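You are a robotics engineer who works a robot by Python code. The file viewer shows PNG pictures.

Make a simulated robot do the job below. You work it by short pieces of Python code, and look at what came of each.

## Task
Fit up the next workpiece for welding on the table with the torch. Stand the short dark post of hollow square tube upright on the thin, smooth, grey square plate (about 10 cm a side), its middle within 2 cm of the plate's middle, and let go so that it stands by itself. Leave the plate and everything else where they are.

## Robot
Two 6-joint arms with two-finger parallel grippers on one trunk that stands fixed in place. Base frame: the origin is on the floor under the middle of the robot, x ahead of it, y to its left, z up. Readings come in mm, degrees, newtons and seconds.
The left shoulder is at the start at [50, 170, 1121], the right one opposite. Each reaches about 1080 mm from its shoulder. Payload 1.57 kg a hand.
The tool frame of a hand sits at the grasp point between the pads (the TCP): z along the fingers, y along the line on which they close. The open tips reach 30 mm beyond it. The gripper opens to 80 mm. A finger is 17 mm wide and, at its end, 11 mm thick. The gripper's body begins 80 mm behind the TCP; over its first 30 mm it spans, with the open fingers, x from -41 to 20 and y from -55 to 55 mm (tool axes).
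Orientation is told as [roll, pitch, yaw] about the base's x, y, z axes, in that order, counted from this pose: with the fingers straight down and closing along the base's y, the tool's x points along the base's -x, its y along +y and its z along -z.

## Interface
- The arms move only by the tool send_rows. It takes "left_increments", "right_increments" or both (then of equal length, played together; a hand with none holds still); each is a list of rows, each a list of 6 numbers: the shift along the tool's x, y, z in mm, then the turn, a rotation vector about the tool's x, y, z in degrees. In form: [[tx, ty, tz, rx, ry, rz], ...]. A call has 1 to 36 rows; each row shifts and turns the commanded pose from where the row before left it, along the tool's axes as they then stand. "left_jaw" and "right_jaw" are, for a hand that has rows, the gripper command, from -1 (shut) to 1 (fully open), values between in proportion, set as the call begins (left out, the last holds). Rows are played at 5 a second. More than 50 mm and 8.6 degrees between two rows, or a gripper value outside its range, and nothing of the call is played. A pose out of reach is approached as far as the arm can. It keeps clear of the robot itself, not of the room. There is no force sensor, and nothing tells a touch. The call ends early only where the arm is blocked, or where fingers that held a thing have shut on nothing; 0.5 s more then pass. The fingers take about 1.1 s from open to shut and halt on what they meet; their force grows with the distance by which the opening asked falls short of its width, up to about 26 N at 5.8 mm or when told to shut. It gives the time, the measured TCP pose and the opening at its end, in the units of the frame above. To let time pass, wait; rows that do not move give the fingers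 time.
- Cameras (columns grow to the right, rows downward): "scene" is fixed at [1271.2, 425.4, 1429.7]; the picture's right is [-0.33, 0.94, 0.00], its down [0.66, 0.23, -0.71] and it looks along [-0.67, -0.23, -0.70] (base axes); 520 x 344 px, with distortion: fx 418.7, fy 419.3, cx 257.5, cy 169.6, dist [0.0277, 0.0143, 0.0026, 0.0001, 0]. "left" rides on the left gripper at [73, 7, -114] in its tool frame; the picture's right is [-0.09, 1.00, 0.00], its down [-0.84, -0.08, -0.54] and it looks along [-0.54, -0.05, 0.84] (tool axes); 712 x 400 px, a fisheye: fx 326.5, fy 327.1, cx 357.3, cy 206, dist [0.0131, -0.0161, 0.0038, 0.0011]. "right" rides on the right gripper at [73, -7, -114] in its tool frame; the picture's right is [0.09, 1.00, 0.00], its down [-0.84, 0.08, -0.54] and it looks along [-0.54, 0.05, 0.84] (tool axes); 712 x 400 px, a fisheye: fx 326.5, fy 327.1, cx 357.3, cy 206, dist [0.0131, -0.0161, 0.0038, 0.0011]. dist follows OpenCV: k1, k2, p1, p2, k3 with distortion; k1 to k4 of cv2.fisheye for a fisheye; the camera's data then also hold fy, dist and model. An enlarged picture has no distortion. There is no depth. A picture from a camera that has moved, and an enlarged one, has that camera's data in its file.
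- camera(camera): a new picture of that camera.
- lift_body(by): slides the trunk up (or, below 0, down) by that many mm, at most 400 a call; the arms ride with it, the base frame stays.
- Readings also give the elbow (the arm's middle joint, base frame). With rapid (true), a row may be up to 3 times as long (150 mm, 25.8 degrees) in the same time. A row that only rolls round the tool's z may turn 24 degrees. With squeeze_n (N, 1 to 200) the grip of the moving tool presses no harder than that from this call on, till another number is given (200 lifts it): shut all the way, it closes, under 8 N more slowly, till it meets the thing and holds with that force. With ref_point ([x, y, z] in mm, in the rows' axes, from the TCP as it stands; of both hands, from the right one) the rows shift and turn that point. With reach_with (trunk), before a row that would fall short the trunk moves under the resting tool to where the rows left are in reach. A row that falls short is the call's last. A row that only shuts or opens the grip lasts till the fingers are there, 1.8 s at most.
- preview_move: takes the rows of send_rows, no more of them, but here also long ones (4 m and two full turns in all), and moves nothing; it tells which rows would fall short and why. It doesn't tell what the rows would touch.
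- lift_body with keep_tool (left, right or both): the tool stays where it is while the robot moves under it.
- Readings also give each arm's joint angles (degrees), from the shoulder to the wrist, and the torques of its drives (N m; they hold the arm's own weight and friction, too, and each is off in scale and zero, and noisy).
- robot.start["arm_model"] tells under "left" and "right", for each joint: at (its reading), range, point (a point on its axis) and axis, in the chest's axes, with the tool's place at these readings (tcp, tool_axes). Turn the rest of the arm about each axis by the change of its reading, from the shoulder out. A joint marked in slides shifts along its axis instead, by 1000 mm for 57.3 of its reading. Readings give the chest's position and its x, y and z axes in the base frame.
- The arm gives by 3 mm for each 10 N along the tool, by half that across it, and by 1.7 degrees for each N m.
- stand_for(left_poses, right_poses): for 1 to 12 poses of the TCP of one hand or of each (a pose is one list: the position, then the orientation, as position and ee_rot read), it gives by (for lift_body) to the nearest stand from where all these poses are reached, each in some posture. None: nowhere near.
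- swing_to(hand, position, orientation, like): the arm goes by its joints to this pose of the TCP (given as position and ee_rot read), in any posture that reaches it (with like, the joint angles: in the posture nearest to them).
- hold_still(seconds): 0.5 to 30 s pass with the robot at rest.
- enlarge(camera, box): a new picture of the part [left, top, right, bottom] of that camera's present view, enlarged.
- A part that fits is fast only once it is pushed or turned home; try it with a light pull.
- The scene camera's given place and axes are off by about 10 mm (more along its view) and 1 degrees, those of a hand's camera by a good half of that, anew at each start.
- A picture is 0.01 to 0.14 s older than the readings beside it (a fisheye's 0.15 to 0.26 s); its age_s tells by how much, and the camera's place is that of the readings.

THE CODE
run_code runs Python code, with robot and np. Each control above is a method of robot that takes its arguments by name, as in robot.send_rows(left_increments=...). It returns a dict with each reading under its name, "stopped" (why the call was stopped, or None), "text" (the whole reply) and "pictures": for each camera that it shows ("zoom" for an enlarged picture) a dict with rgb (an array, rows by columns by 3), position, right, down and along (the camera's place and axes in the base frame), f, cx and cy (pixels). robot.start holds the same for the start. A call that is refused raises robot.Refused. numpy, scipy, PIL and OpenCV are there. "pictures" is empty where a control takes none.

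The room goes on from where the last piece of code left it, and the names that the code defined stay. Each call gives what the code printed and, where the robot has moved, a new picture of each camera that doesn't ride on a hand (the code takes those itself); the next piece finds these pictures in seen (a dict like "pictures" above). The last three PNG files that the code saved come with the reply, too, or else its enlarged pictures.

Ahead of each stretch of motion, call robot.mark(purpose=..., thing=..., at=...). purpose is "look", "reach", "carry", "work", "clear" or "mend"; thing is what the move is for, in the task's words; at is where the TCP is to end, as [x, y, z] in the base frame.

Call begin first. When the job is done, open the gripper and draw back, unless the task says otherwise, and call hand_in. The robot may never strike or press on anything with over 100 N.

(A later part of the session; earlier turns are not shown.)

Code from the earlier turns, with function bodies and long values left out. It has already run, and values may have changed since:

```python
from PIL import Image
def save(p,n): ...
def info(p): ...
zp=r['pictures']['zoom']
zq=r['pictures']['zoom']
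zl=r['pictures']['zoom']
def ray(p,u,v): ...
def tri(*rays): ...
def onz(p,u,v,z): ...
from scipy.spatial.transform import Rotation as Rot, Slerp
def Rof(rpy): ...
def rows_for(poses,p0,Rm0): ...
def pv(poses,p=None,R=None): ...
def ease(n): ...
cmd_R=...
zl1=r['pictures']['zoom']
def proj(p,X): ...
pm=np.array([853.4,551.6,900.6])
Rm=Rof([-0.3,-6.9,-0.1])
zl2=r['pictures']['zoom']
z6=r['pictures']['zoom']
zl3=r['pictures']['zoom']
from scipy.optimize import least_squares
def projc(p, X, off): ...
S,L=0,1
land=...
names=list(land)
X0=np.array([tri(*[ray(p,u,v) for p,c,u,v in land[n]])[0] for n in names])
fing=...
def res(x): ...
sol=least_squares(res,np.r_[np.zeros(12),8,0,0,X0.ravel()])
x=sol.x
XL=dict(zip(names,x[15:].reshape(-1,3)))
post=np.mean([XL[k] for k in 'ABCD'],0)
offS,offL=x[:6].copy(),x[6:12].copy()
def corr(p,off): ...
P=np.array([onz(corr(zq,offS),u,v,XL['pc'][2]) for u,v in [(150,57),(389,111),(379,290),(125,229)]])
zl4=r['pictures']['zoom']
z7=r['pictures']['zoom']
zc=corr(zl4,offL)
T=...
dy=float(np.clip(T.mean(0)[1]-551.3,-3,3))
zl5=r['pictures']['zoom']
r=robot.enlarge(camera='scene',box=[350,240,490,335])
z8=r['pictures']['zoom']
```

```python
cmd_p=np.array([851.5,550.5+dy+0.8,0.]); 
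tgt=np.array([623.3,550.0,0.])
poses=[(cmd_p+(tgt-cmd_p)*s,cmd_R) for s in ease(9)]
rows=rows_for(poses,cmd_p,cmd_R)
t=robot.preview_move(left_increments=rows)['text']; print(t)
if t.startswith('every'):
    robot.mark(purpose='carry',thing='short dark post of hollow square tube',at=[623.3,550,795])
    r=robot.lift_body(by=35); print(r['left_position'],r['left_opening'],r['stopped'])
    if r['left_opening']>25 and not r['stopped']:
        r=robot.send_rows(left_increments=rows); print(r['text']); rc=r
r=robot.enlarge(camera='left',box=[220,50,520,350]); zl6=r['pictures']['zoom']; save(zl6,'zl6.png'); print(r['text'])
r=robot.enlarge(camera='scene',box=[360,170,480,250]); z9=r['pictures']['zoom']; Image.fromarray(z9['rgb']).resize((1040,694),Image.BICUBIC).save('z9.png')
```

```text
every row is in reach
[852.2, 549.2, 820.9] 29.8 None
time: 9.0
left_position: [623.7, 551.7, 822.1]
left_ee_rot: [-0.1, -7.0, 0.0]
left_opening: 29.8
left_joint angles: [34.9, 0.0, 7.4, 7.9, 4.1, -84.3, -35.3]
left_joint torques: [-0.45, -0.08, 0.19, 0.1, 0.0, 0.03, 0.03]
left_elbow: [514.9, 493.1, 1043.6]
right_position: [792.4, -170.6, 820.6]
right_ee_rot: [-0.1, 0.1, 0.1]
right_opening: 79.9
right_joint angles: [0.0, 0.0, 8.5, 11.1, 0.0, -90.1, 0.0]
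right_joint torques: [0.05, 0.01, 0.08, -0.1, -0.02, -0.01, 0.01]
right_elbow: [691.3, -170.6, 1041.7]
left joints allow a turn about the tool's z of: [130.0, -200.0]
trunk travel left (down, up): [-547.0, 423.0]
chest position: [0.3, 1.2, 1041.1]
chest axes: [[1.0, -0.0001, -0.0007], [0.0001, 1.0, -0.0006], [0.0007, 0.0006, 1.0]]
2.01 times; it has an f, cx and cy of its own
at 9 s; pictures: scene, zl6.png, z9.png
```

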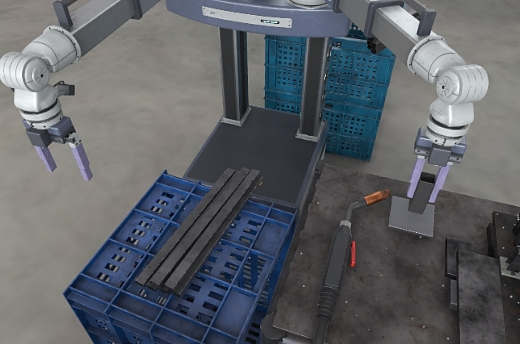

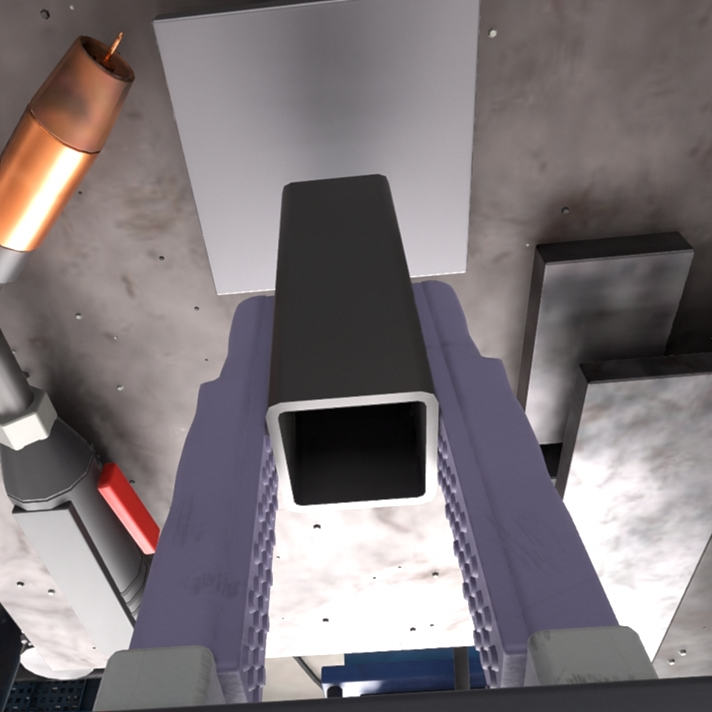

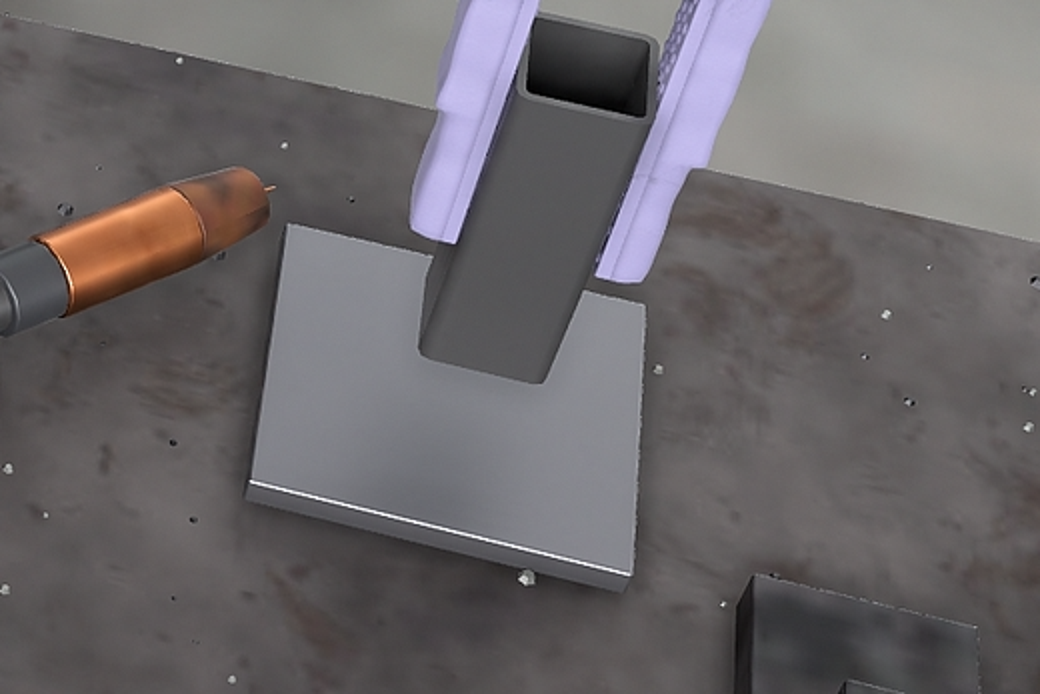

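```python
a=corr(zl6,offL); b=corr(zq,offS); c9=corr(z9,offS)
h=lambda u,v:((u+.5)/2-.5,(v+.5)/2-.5)
PP=[]
for ua,ub in [((154,21),(150,57)),((466,272),(379,290)),((218,294),(125,229))]:
    X,e=tri(ray(a,*ua),ray(b,*ub)); PP.append(X); print(X,e)
print('plate mid',(PP[0]+PP[1])/2)
print('spatter',tri(ray(a,492,33),ray(b,397,154)),tri(ray(a,162,258),ray(b,73,202)),tri(ray(a,197,308),ray(b,87,254)))
T=[]
for ua,ub in [((265,403),(526,8)),((438,390),(661,34)),((437,501),(653,125)),((287,512),(516,97))]:
    X,e=tri(ray(a,*ua),ray(c9,*h(*ub))); T.append(X); print(X,e)
T=np.array(T); print('top',T.mean(0))
zb=T.mean(0)[2]-90
print('bottom', onz(a,283,184,zb),onz(a,388,174,zb),onz(c9,*h(543,386),zb),onz(c9,*h(417,356),zb))
# plate thickness
for top,bot in [((250,481),(245,499)),((632,574),(626,593))]:
    X=onz(c9,*h(*top),727.5); o,d=ray(c9,*h(*bot)); t_=np.linalg.norm((X-o)[:2])/np.linalg.norm(d[:2]); print('thick',727.5-(o+t_*d)[2])
# slip in hand: compare ray directions in camera axes
for p,pts in ((zl5,[(291,59),(408,47),(270,306),(466,291)]),(zl6,[(283,184),(388,174),(265,403),(438,390)])):
    print([(round((u-p['cx'])/p['f'],4),round((v-p['cy'])/p['f'],4)) for u,v in pts])
```

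```text
[573.3 505.2 720.3] [1.6, 1.6]
[663.1 594.8 722.2] [0.0, 0.0]
[663.6 505.5 721.9] [1.1, 1.1]
plate mid [618.2 550.  721.2]
spatter (array([587.1, 600.7, 712.8]), [0.3, 0.3]) (array([650.7, 486.7, 714.8]), [1.2, 1.2]) (array([673.5, 494.5, 714.8]), [1.1, 1.1])
[610.1 536.1 842.2] [0.5, 0.5]
[609.8 565.4 842.8] [0.3, 0.3]
[639.4 565.4 842.6] [0.3, 0.3]
[639.9 535.9 842.3] [0.3, 0.3]
top [624.8 550.7 842.5]
bottom [610.2 536.2 752.5] [610.2 565.3 752.5] [639.  565.4 752.5] [639.  536.4 752.5]
thick 6.8419845381529285
thick 6.969544333966269
[(-0.0566, -0.2872), (0.1018, -0.3035), (-0.085, 0.0473), (0.1804, 0.0269)]
[(-0.0574, -0.2873), (0.1025, -0.3026), (-0.0849, 0.0463), (0.1787, 0.0265)]
at 9 s; pictures: none, as the robot has not moved
```

```python
r=robot.enlarge(camera='left',box=[255,20,435,200]); zl7=r['pictures']['zoom']; Image.fromarray(zl7['rgb']).resize((1068,1068),Image.BICUBIC).save('zl7.png'); 
np.set_printoptions(precision=4,suppress=True); info(zl7); info(zl6); np.set_printoptions(precision=1,suppress=True)
Image.fromarray(zq['rgb']).resize((1040,694),Image.BICUBIC).save('zq2.png')
```

```text
{'position': array([537.7, 557.4, 925. ]), 'right': array([0.0924, 0.9957, 0.0091]), 'down': array([ 0.765 , -0.0769,  0.6395]), 'along': array([ 0.6375, -0.0521, -0.7687]), 'f': 1105.9, 'cx': 406.7, 'cy': 732.1, 'age_s': 0.245} (712, 712, 3)
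{'position': array([537.7, 557.4, 925. ]), 'right': array([0.0924, 0.9957, 0.0091]), 'down': array([ 0.765 , -0.0769,  0.6395]), 'along': array([ 0.6375, -0.0521, -0.7687]), 'f': 656.4, 'cx': 320.7, 'cy': 372.6, 'age_s': 0.245} (712, 712, 3)
at 9 s; pictures: zl7.png, zq2.png
```

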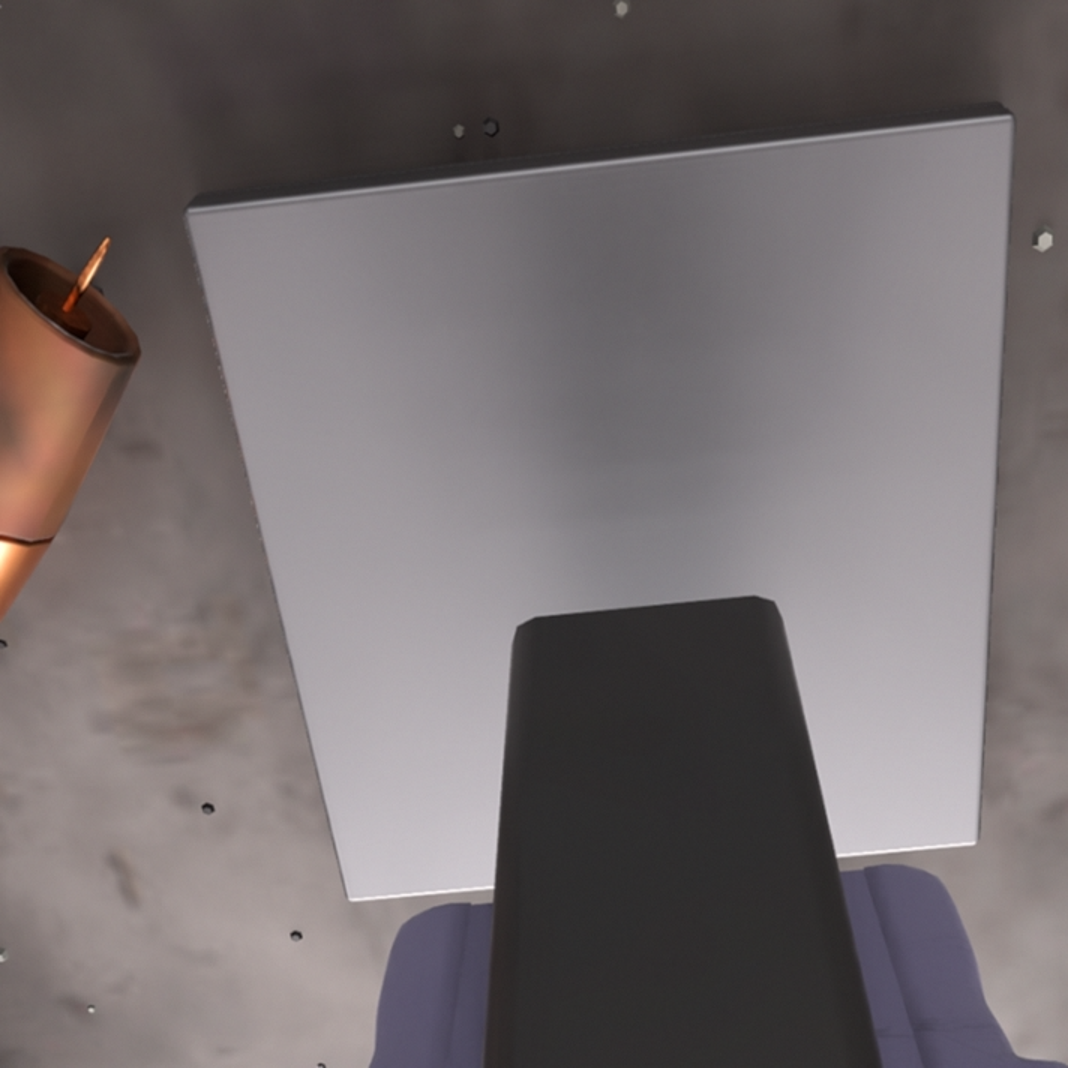

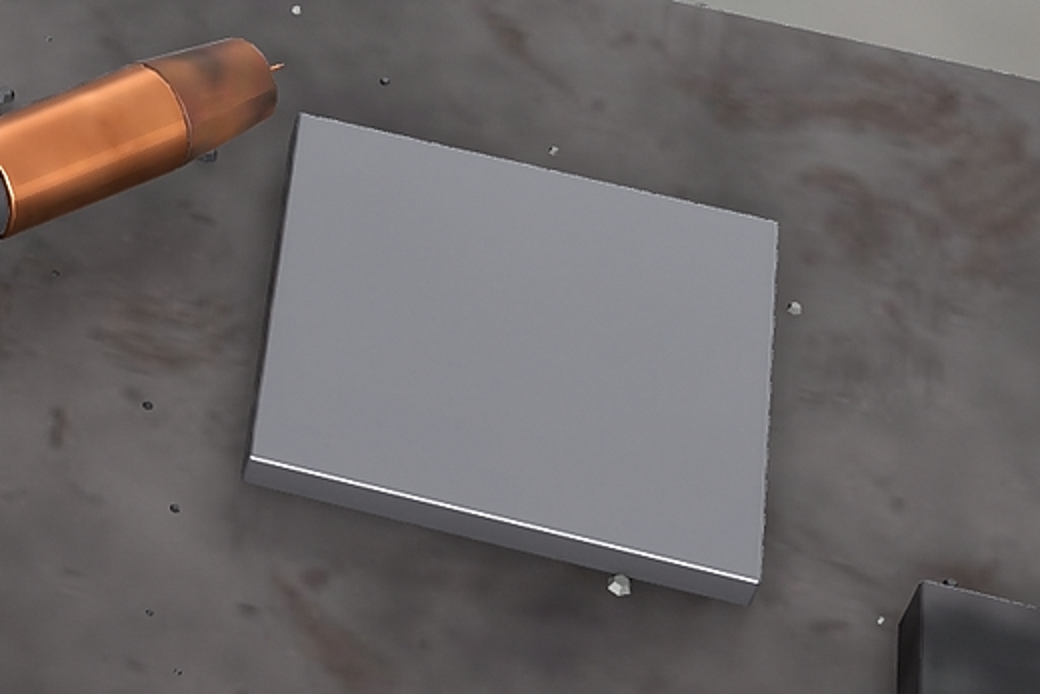

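```python
g=lambda u,v:((u+.5)/1.5-.5,(v+.5)/1.5-.5)
land2={k:list(v) for k,v in land.items()}
for k,uv in zip('ABCD',[(250,314),(449,296),(448,424),(278,437)]): land2[k].append((zl4,L,*uv))
land2['s2'].append((zl4,L,488,146)); land2['s4'].append((zl4,L,150,87)); land2['Ab'].append((zl4,L,280,63))
land2['pc'].append((zl7,L,*g(347,901)))
land2['pa']=[(zq,S,*h(300,113)),(zl7,L,*g(186,208))]
land2['pb']=[(zq,S,*h(779,222)),(zl7,L,*g(1015,113))]
land2['pd']=[(zq,S,*h(760,582)),(zl7,L,*g(978,844))]
land2['s7']=[(zq,S,*h(794,308)),(zl7,L,*g(1043,240))]
land2['s8']=[(zq,S,*h(147,405)),(zl7,L,*g(208,808))]
land2['s9']=[(zq,S,*h(174,508)),(zl7,L,*g(296,935))]
land2['s10']=[(zq,S,*h(553,150)),(zl7,L,*g(621,9))]
for k,(ua,ub) in zip(['A2','B2','C2','D2'],[((265,403),(526,8)),((438,390),(661,34)),((437,501),(653,125)),((287,512),(516,97))]):
    land2[k]=[(zl6,L,*ua),(z9,S,*h(*ub))]
names=list(land2)
X0=np.array([tri(*[ray(corr(p,[offS,offL][c]),u,v) for p,c,u,v in land2[n]])[0] for n in names])
stations={}
for n in names:
    for p,c,u,v in land2[n]:
        if c==L: stations.setdefault(tuple(p['position']),len(stations))
ns=len(stations); N0=17+6*ns
def res(x):
    w,dz,dy_,zt,th=x[12:17]; so=x[17:N0].reshape(-1,6); X=x[N0:].reshape(-1,3); out=[]; D=dict(zip(names,X))
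    for i,n in enumerate(names):
        for p,c,u,v in land2[n]:
            off=x[:6] if c==S else x[6:12]+so[stations[tuple(p['position'])]]
            out+=list((projc(p,X[i],off)-[u,v])/(1.0+p['f']/1500))
        if n[0]=='s': out.append((X[i,2]-zt-1.0)/0.6)
        if n[0]=='p': out.append((X[i,2]-zt-th)/0.3)
        if n in('Ab','Db'): out.append((X[i,2]-zt)/0.7)
    for p,c,sx,sy,u,v in fing:
        out+=list((projc(p,pm+Rm@np.array([sx*w,sy*(31.05+dy_),30+dz]),[x[:6],x[6:12]][c])-[u,v])/(2.5 if c==L else 5))
    out+=list(x[:3]/[8,8,14])+list(x[3:6]/0.8)+list(x[6:9]/4.5)+list(x[9:12]/0.5)+[(w-8)/1.5,dz/1.5,dy_/1,(th-7.3)/1]+list((so/[1,1,1,.15,.15,.15]).ravel())
    return np.array(out)
sol=least_squares(res,np.r_[offS,offL,8,0,0,720,7,np.zeros(6*ns),X0.ravel()],loss='soft_l1')
x=sol.x; print(x[:6],x[6:12],x[12:17],sol.cost); print(x[17:N0].reshape(-1,6)); XL=dict(zip(names,x[N0:].reshape(-1,3)))
for n in names: print(n,XL[n])
pt0=np.mean([XL[k] for k in 'ABCD'],0); pt1=np.mean([XL[k+'2'] for k in 'ABCD'],0); pl=np.mean([XL[k] for k in ('pa','pb','pc','pd')],0)
print('post0',pt0,'post now',pt1,'plate',pl,'H',pt0[2]-x[15],'gap',pt1[2]-(pt0[2]-x[15])-pl[2]); print(np.abs(sol.fun).max())
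offS2,offL2=x[:6].copy(),x[6:12].copy()
```

```text
[-2.6  6.5 -0.8  0.7  0.2  0.4] [-6.8 -0.6 -2.6  0.1  0.3  0.3] [  7.6   0.1   0.4 720.1   7.7] 17.599202981704856
[[-0.6 -0.1 -0.2  0.  -0.  -0. ]
 [ 0.2 -0.2 -0.1  0.  -0.  -0.1]
 [-0.9 -1.8 -0.5  0.1 -0.   0. ]
 [ 0.1  4.9  0.8 -0.1  0.   0. ]]
A [836.3 534.6 810. ]
B [836.4 564.1 809.4]
C [865.2 564.  810.5]
D [865.3 534.6 810.4]
s1 [771.  616.5 721.2]
s2 [864.4 586.7 721.1]
s3 [814.7 526.  721.2]
s4 [839.  502.8 721.2]
pc [665.8 504.4 727.8]
s5 [668.3 571.6 721.2]
s6 [738.6 569.5 721.1]
Ab [836.2 535.5 720.5]
Db [864.1 535.7 720. ]
pa [576.  504.2 727.8]
pb [575.6 593.7 727.8]
pd [665.5 594.  727.8]
s7 [590.  599.1 721. ]
s8 [652.6 486.2 721. ]
s9 [675.3 493.9 720.9]
s10 [563.2 553.  721. ]
A2 [612.  535.8 848.1]
B2 [611.7 564.4 848.7]
C2 [641.1 564.9 847.9]
D2 [641.5 535.7 847.6]
post0 [850.8 549.3 810.1] post now [626.6 550.2 848.1] plate [620.7 549.1 727.8] H 89.94774125033666 gap 30.326400852849474
4.869420880670295
at 9 s; pictures: none, as the robot has not moved
```

```python
robot.mark(purpose='carry',thing='short dark post of hollow square tube',at=[623.3,550.5,795])
r=robot.lift_body(by=-28); print(r['text']); rd=r
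r=robot.enlarge(camera='left',box=[220,20,520,320]); zl8=r['pictures']['zoom']; save(zl8,'zl8.png')
r=robot.enlarge(camera='scene',box=[367,180,457,240]); z10=r['pictures']['zoom']; Image.fromarray(z10['rgb']).resize((1040,694),Image.BICUBIC).save('z10.png')
```

```text
time: 9.9
left_position: [622.9, 551.5, 794.1]
left_ee_rot: [0.1, -7.0, -0.1]
left_opening: 29.7
left_joint angles: [34.9, 0.0, 7.4, 7.9, 4.0, -84.2, -35.3]
left_joint torques: [-1.05, -0.06, -2.31, -2.14, 0.07, -0.61, 0.05]
left_elbow: [515.8, 496.0, 1015.0]
right_position: [792.6, -170.2, 792.3]
right_ee_rot: [-0.1, 0.1, 0.1]
right_opening: 79.9
right_joint angles: [0.0, 0.0, 8.6, 11.1, 0.0, -90.1, 0.0]
right_joint torques: [0.45, 0.0, -0.1, -0.23, 0.06, -0.01, -0.01]
right_elbow: [692.0, -167.1, 1014.3]
trunk travel left (down, up): [-519.0, 451.0]
chest position: [-0.6, 1.0, 1011.3]
chest axes: [[1.0, 0.0, -0.0001], [0.0, 1.0, -0.0001], [0.0001, 0.0001, 1.0]]
at 10 s; pictures: scene, zl8.png, z10.png
```

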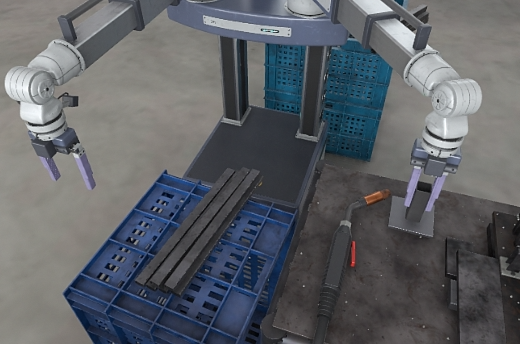

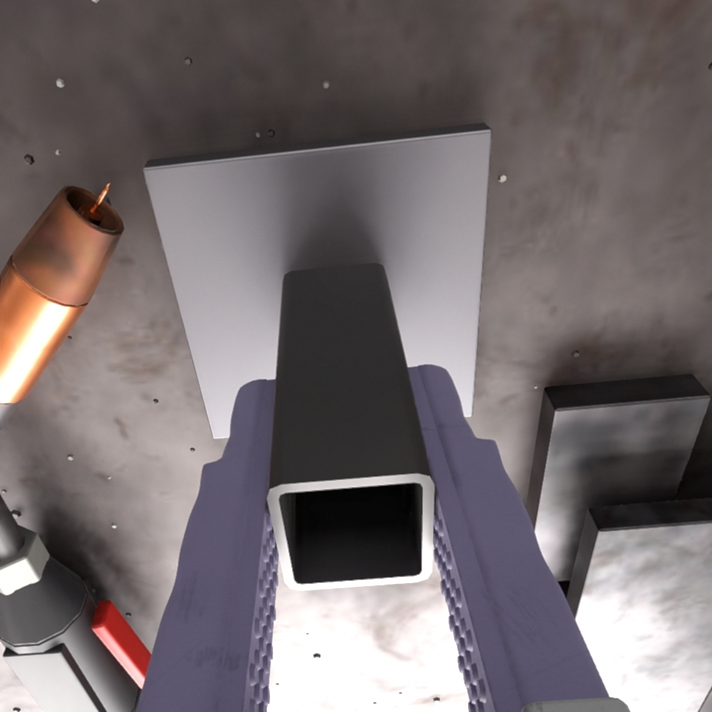

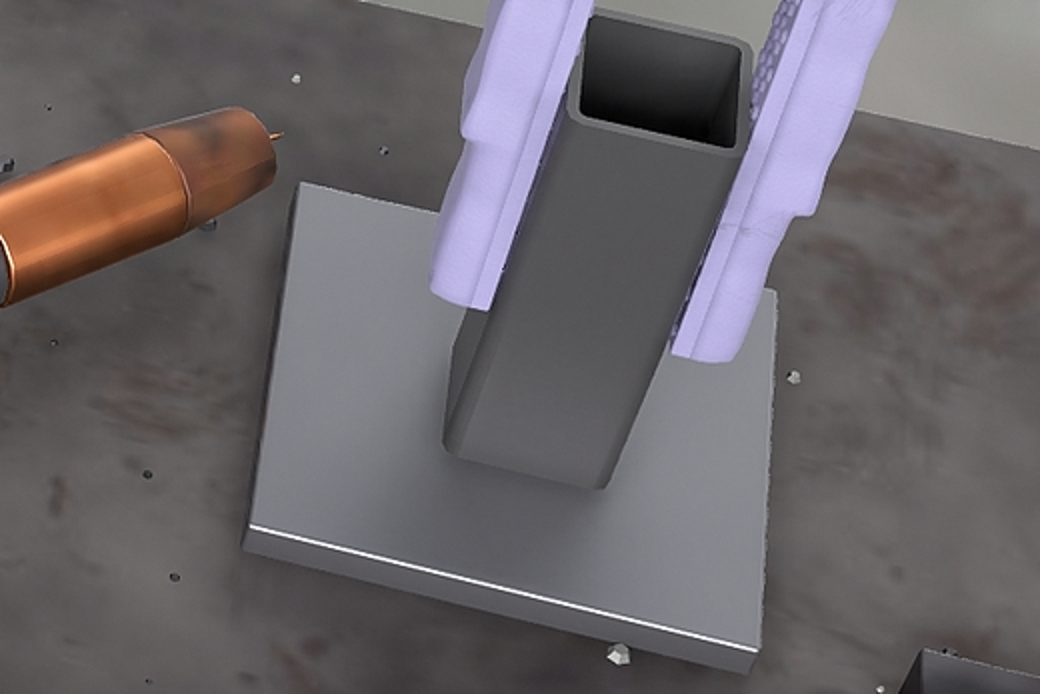

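```python
robot.mark(purpose='clear',thing='short dark post of hollow square tube',at=[623,551,935])
r=robot.send_rows(left_increments=[[0]*6],left_jaw=1); print(r['left_position'],r['left_opening'],r['stopped'])
if r['left_opening']>60:
    r=robot.lift_body(by=140); print(r['text'])
r=robot.enlarge(camera='left',box=[270,0,450,180]); zl9=r['pictures']['zoom']; save(zl9,'zl9.png')
r=robot.enlarge(camera='scene',box=[367,180,457,240]); z11=r['pictures']['zoom']; Image.fromarray(z11['rgb']).resize((1040,694),Image.BICUBIC).save('z11.png')
```

```text
[622.9, 551.8, 793.9] 79.3 None
time: 13.3
left_position: [622.5, 550.8, 934.3]
left_ee_rot: [0.1, -7.1, -0.1]
left_opening: 79.3
left_joint angles: [34.9, 0.0, 7.3, 7.9, 4.0, -84.1, -35.2]
left_joint torques: [-0.27, -0.04, 0.22, 0.28, 0.02, 0.05, 0.01]
left_elbow: [515.2, 493.4, 1151.0]
right_position: [793.3, -170.0, 933.1]
right_ee_rot: [-0.1, 0.1, 0.1]
right_opening: 79.9
right_joint angles: [0.0, 0.0, 8.5, 11.1, 0.0, -90.1, 0.0]
right_joint torques: [0.05, -0.03, -0.08, -0.27, 0.02, 0.02, 0.0]
right_elbow: [691.8, -170.9, 1152.1]
trunk travel left (down, up): [-659.0, 311.0]
chest position: [-1.3, 1.0, 1153.0]
chest axes: [[1.0, 0.0, -0.0005], [0.0, 1.0, -0.0005], [0.0005, 0.0005, 1.0]]
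at 13 s; pictures: scene, zl9.png, z11.png
```

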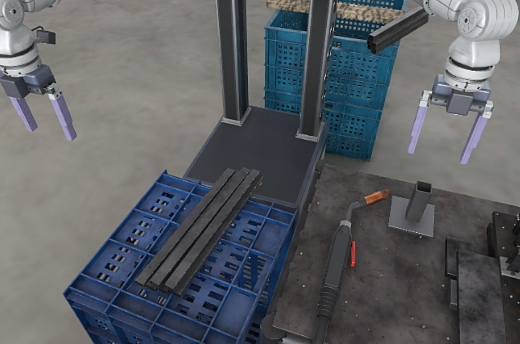

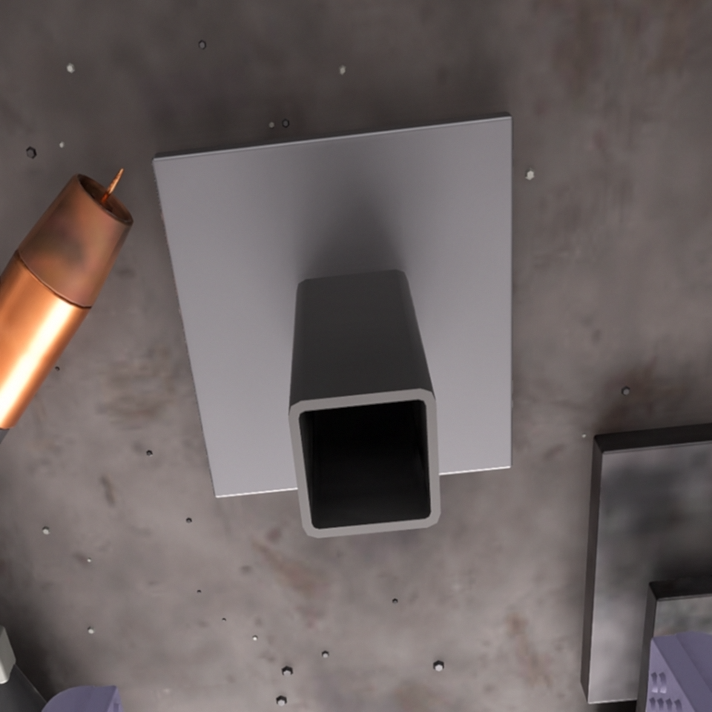

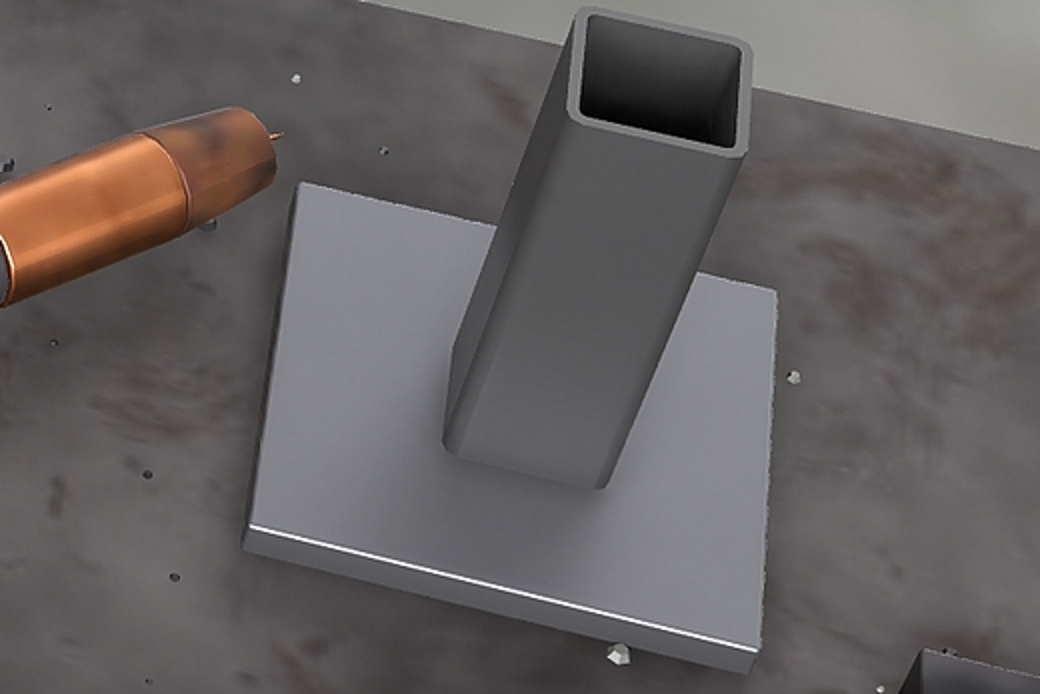

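```python
c=corr(z11,offS2); a=corr(zl9,offL2)
pl2=np.mean([onz(c,*h(*uv),727.8) for uv in [(300,182),(778,291),(760,651),(249,526)]],0)
tp=np.mean([onz(c,*h(*uv),817.8) for uv in [(578,3),(755,43),(747,161),(564,118)]],0)
print('scene: plate',pl2,'post',tp,'offset',np.linalg.norm((tp-pl2)[:2]),'plate moved',np.linalg.norm((pl2-pl)[:2]))
pl3=np.mean([onz(a,*uv,727.8) for uv in [(153,158),(512,116),(511,467),(215,497)]],0)
tp3=np.mean([onz(a,*uv,817.8) for uv in [(288,401),(436,387),(441,525),(303,539)]],0)
print('hand: plate',pl3,'post',tp3,'offset',np.linalg.norm((tp3-pl3)[:2]))
```

```text
scene: plate [620.7 549.3 727.8] post [622.4 551.  817.8] offset 2.4803042541513403 plate moved 0.19468085287235504
hand: plate [623.5 548.5 727.8] post [626.7 550.3 817.8] offset 3.683348179622411
at 13 s; pictures: none, as the robot has not moved
```

Request:
hand_in()

```text
Handed in.
```

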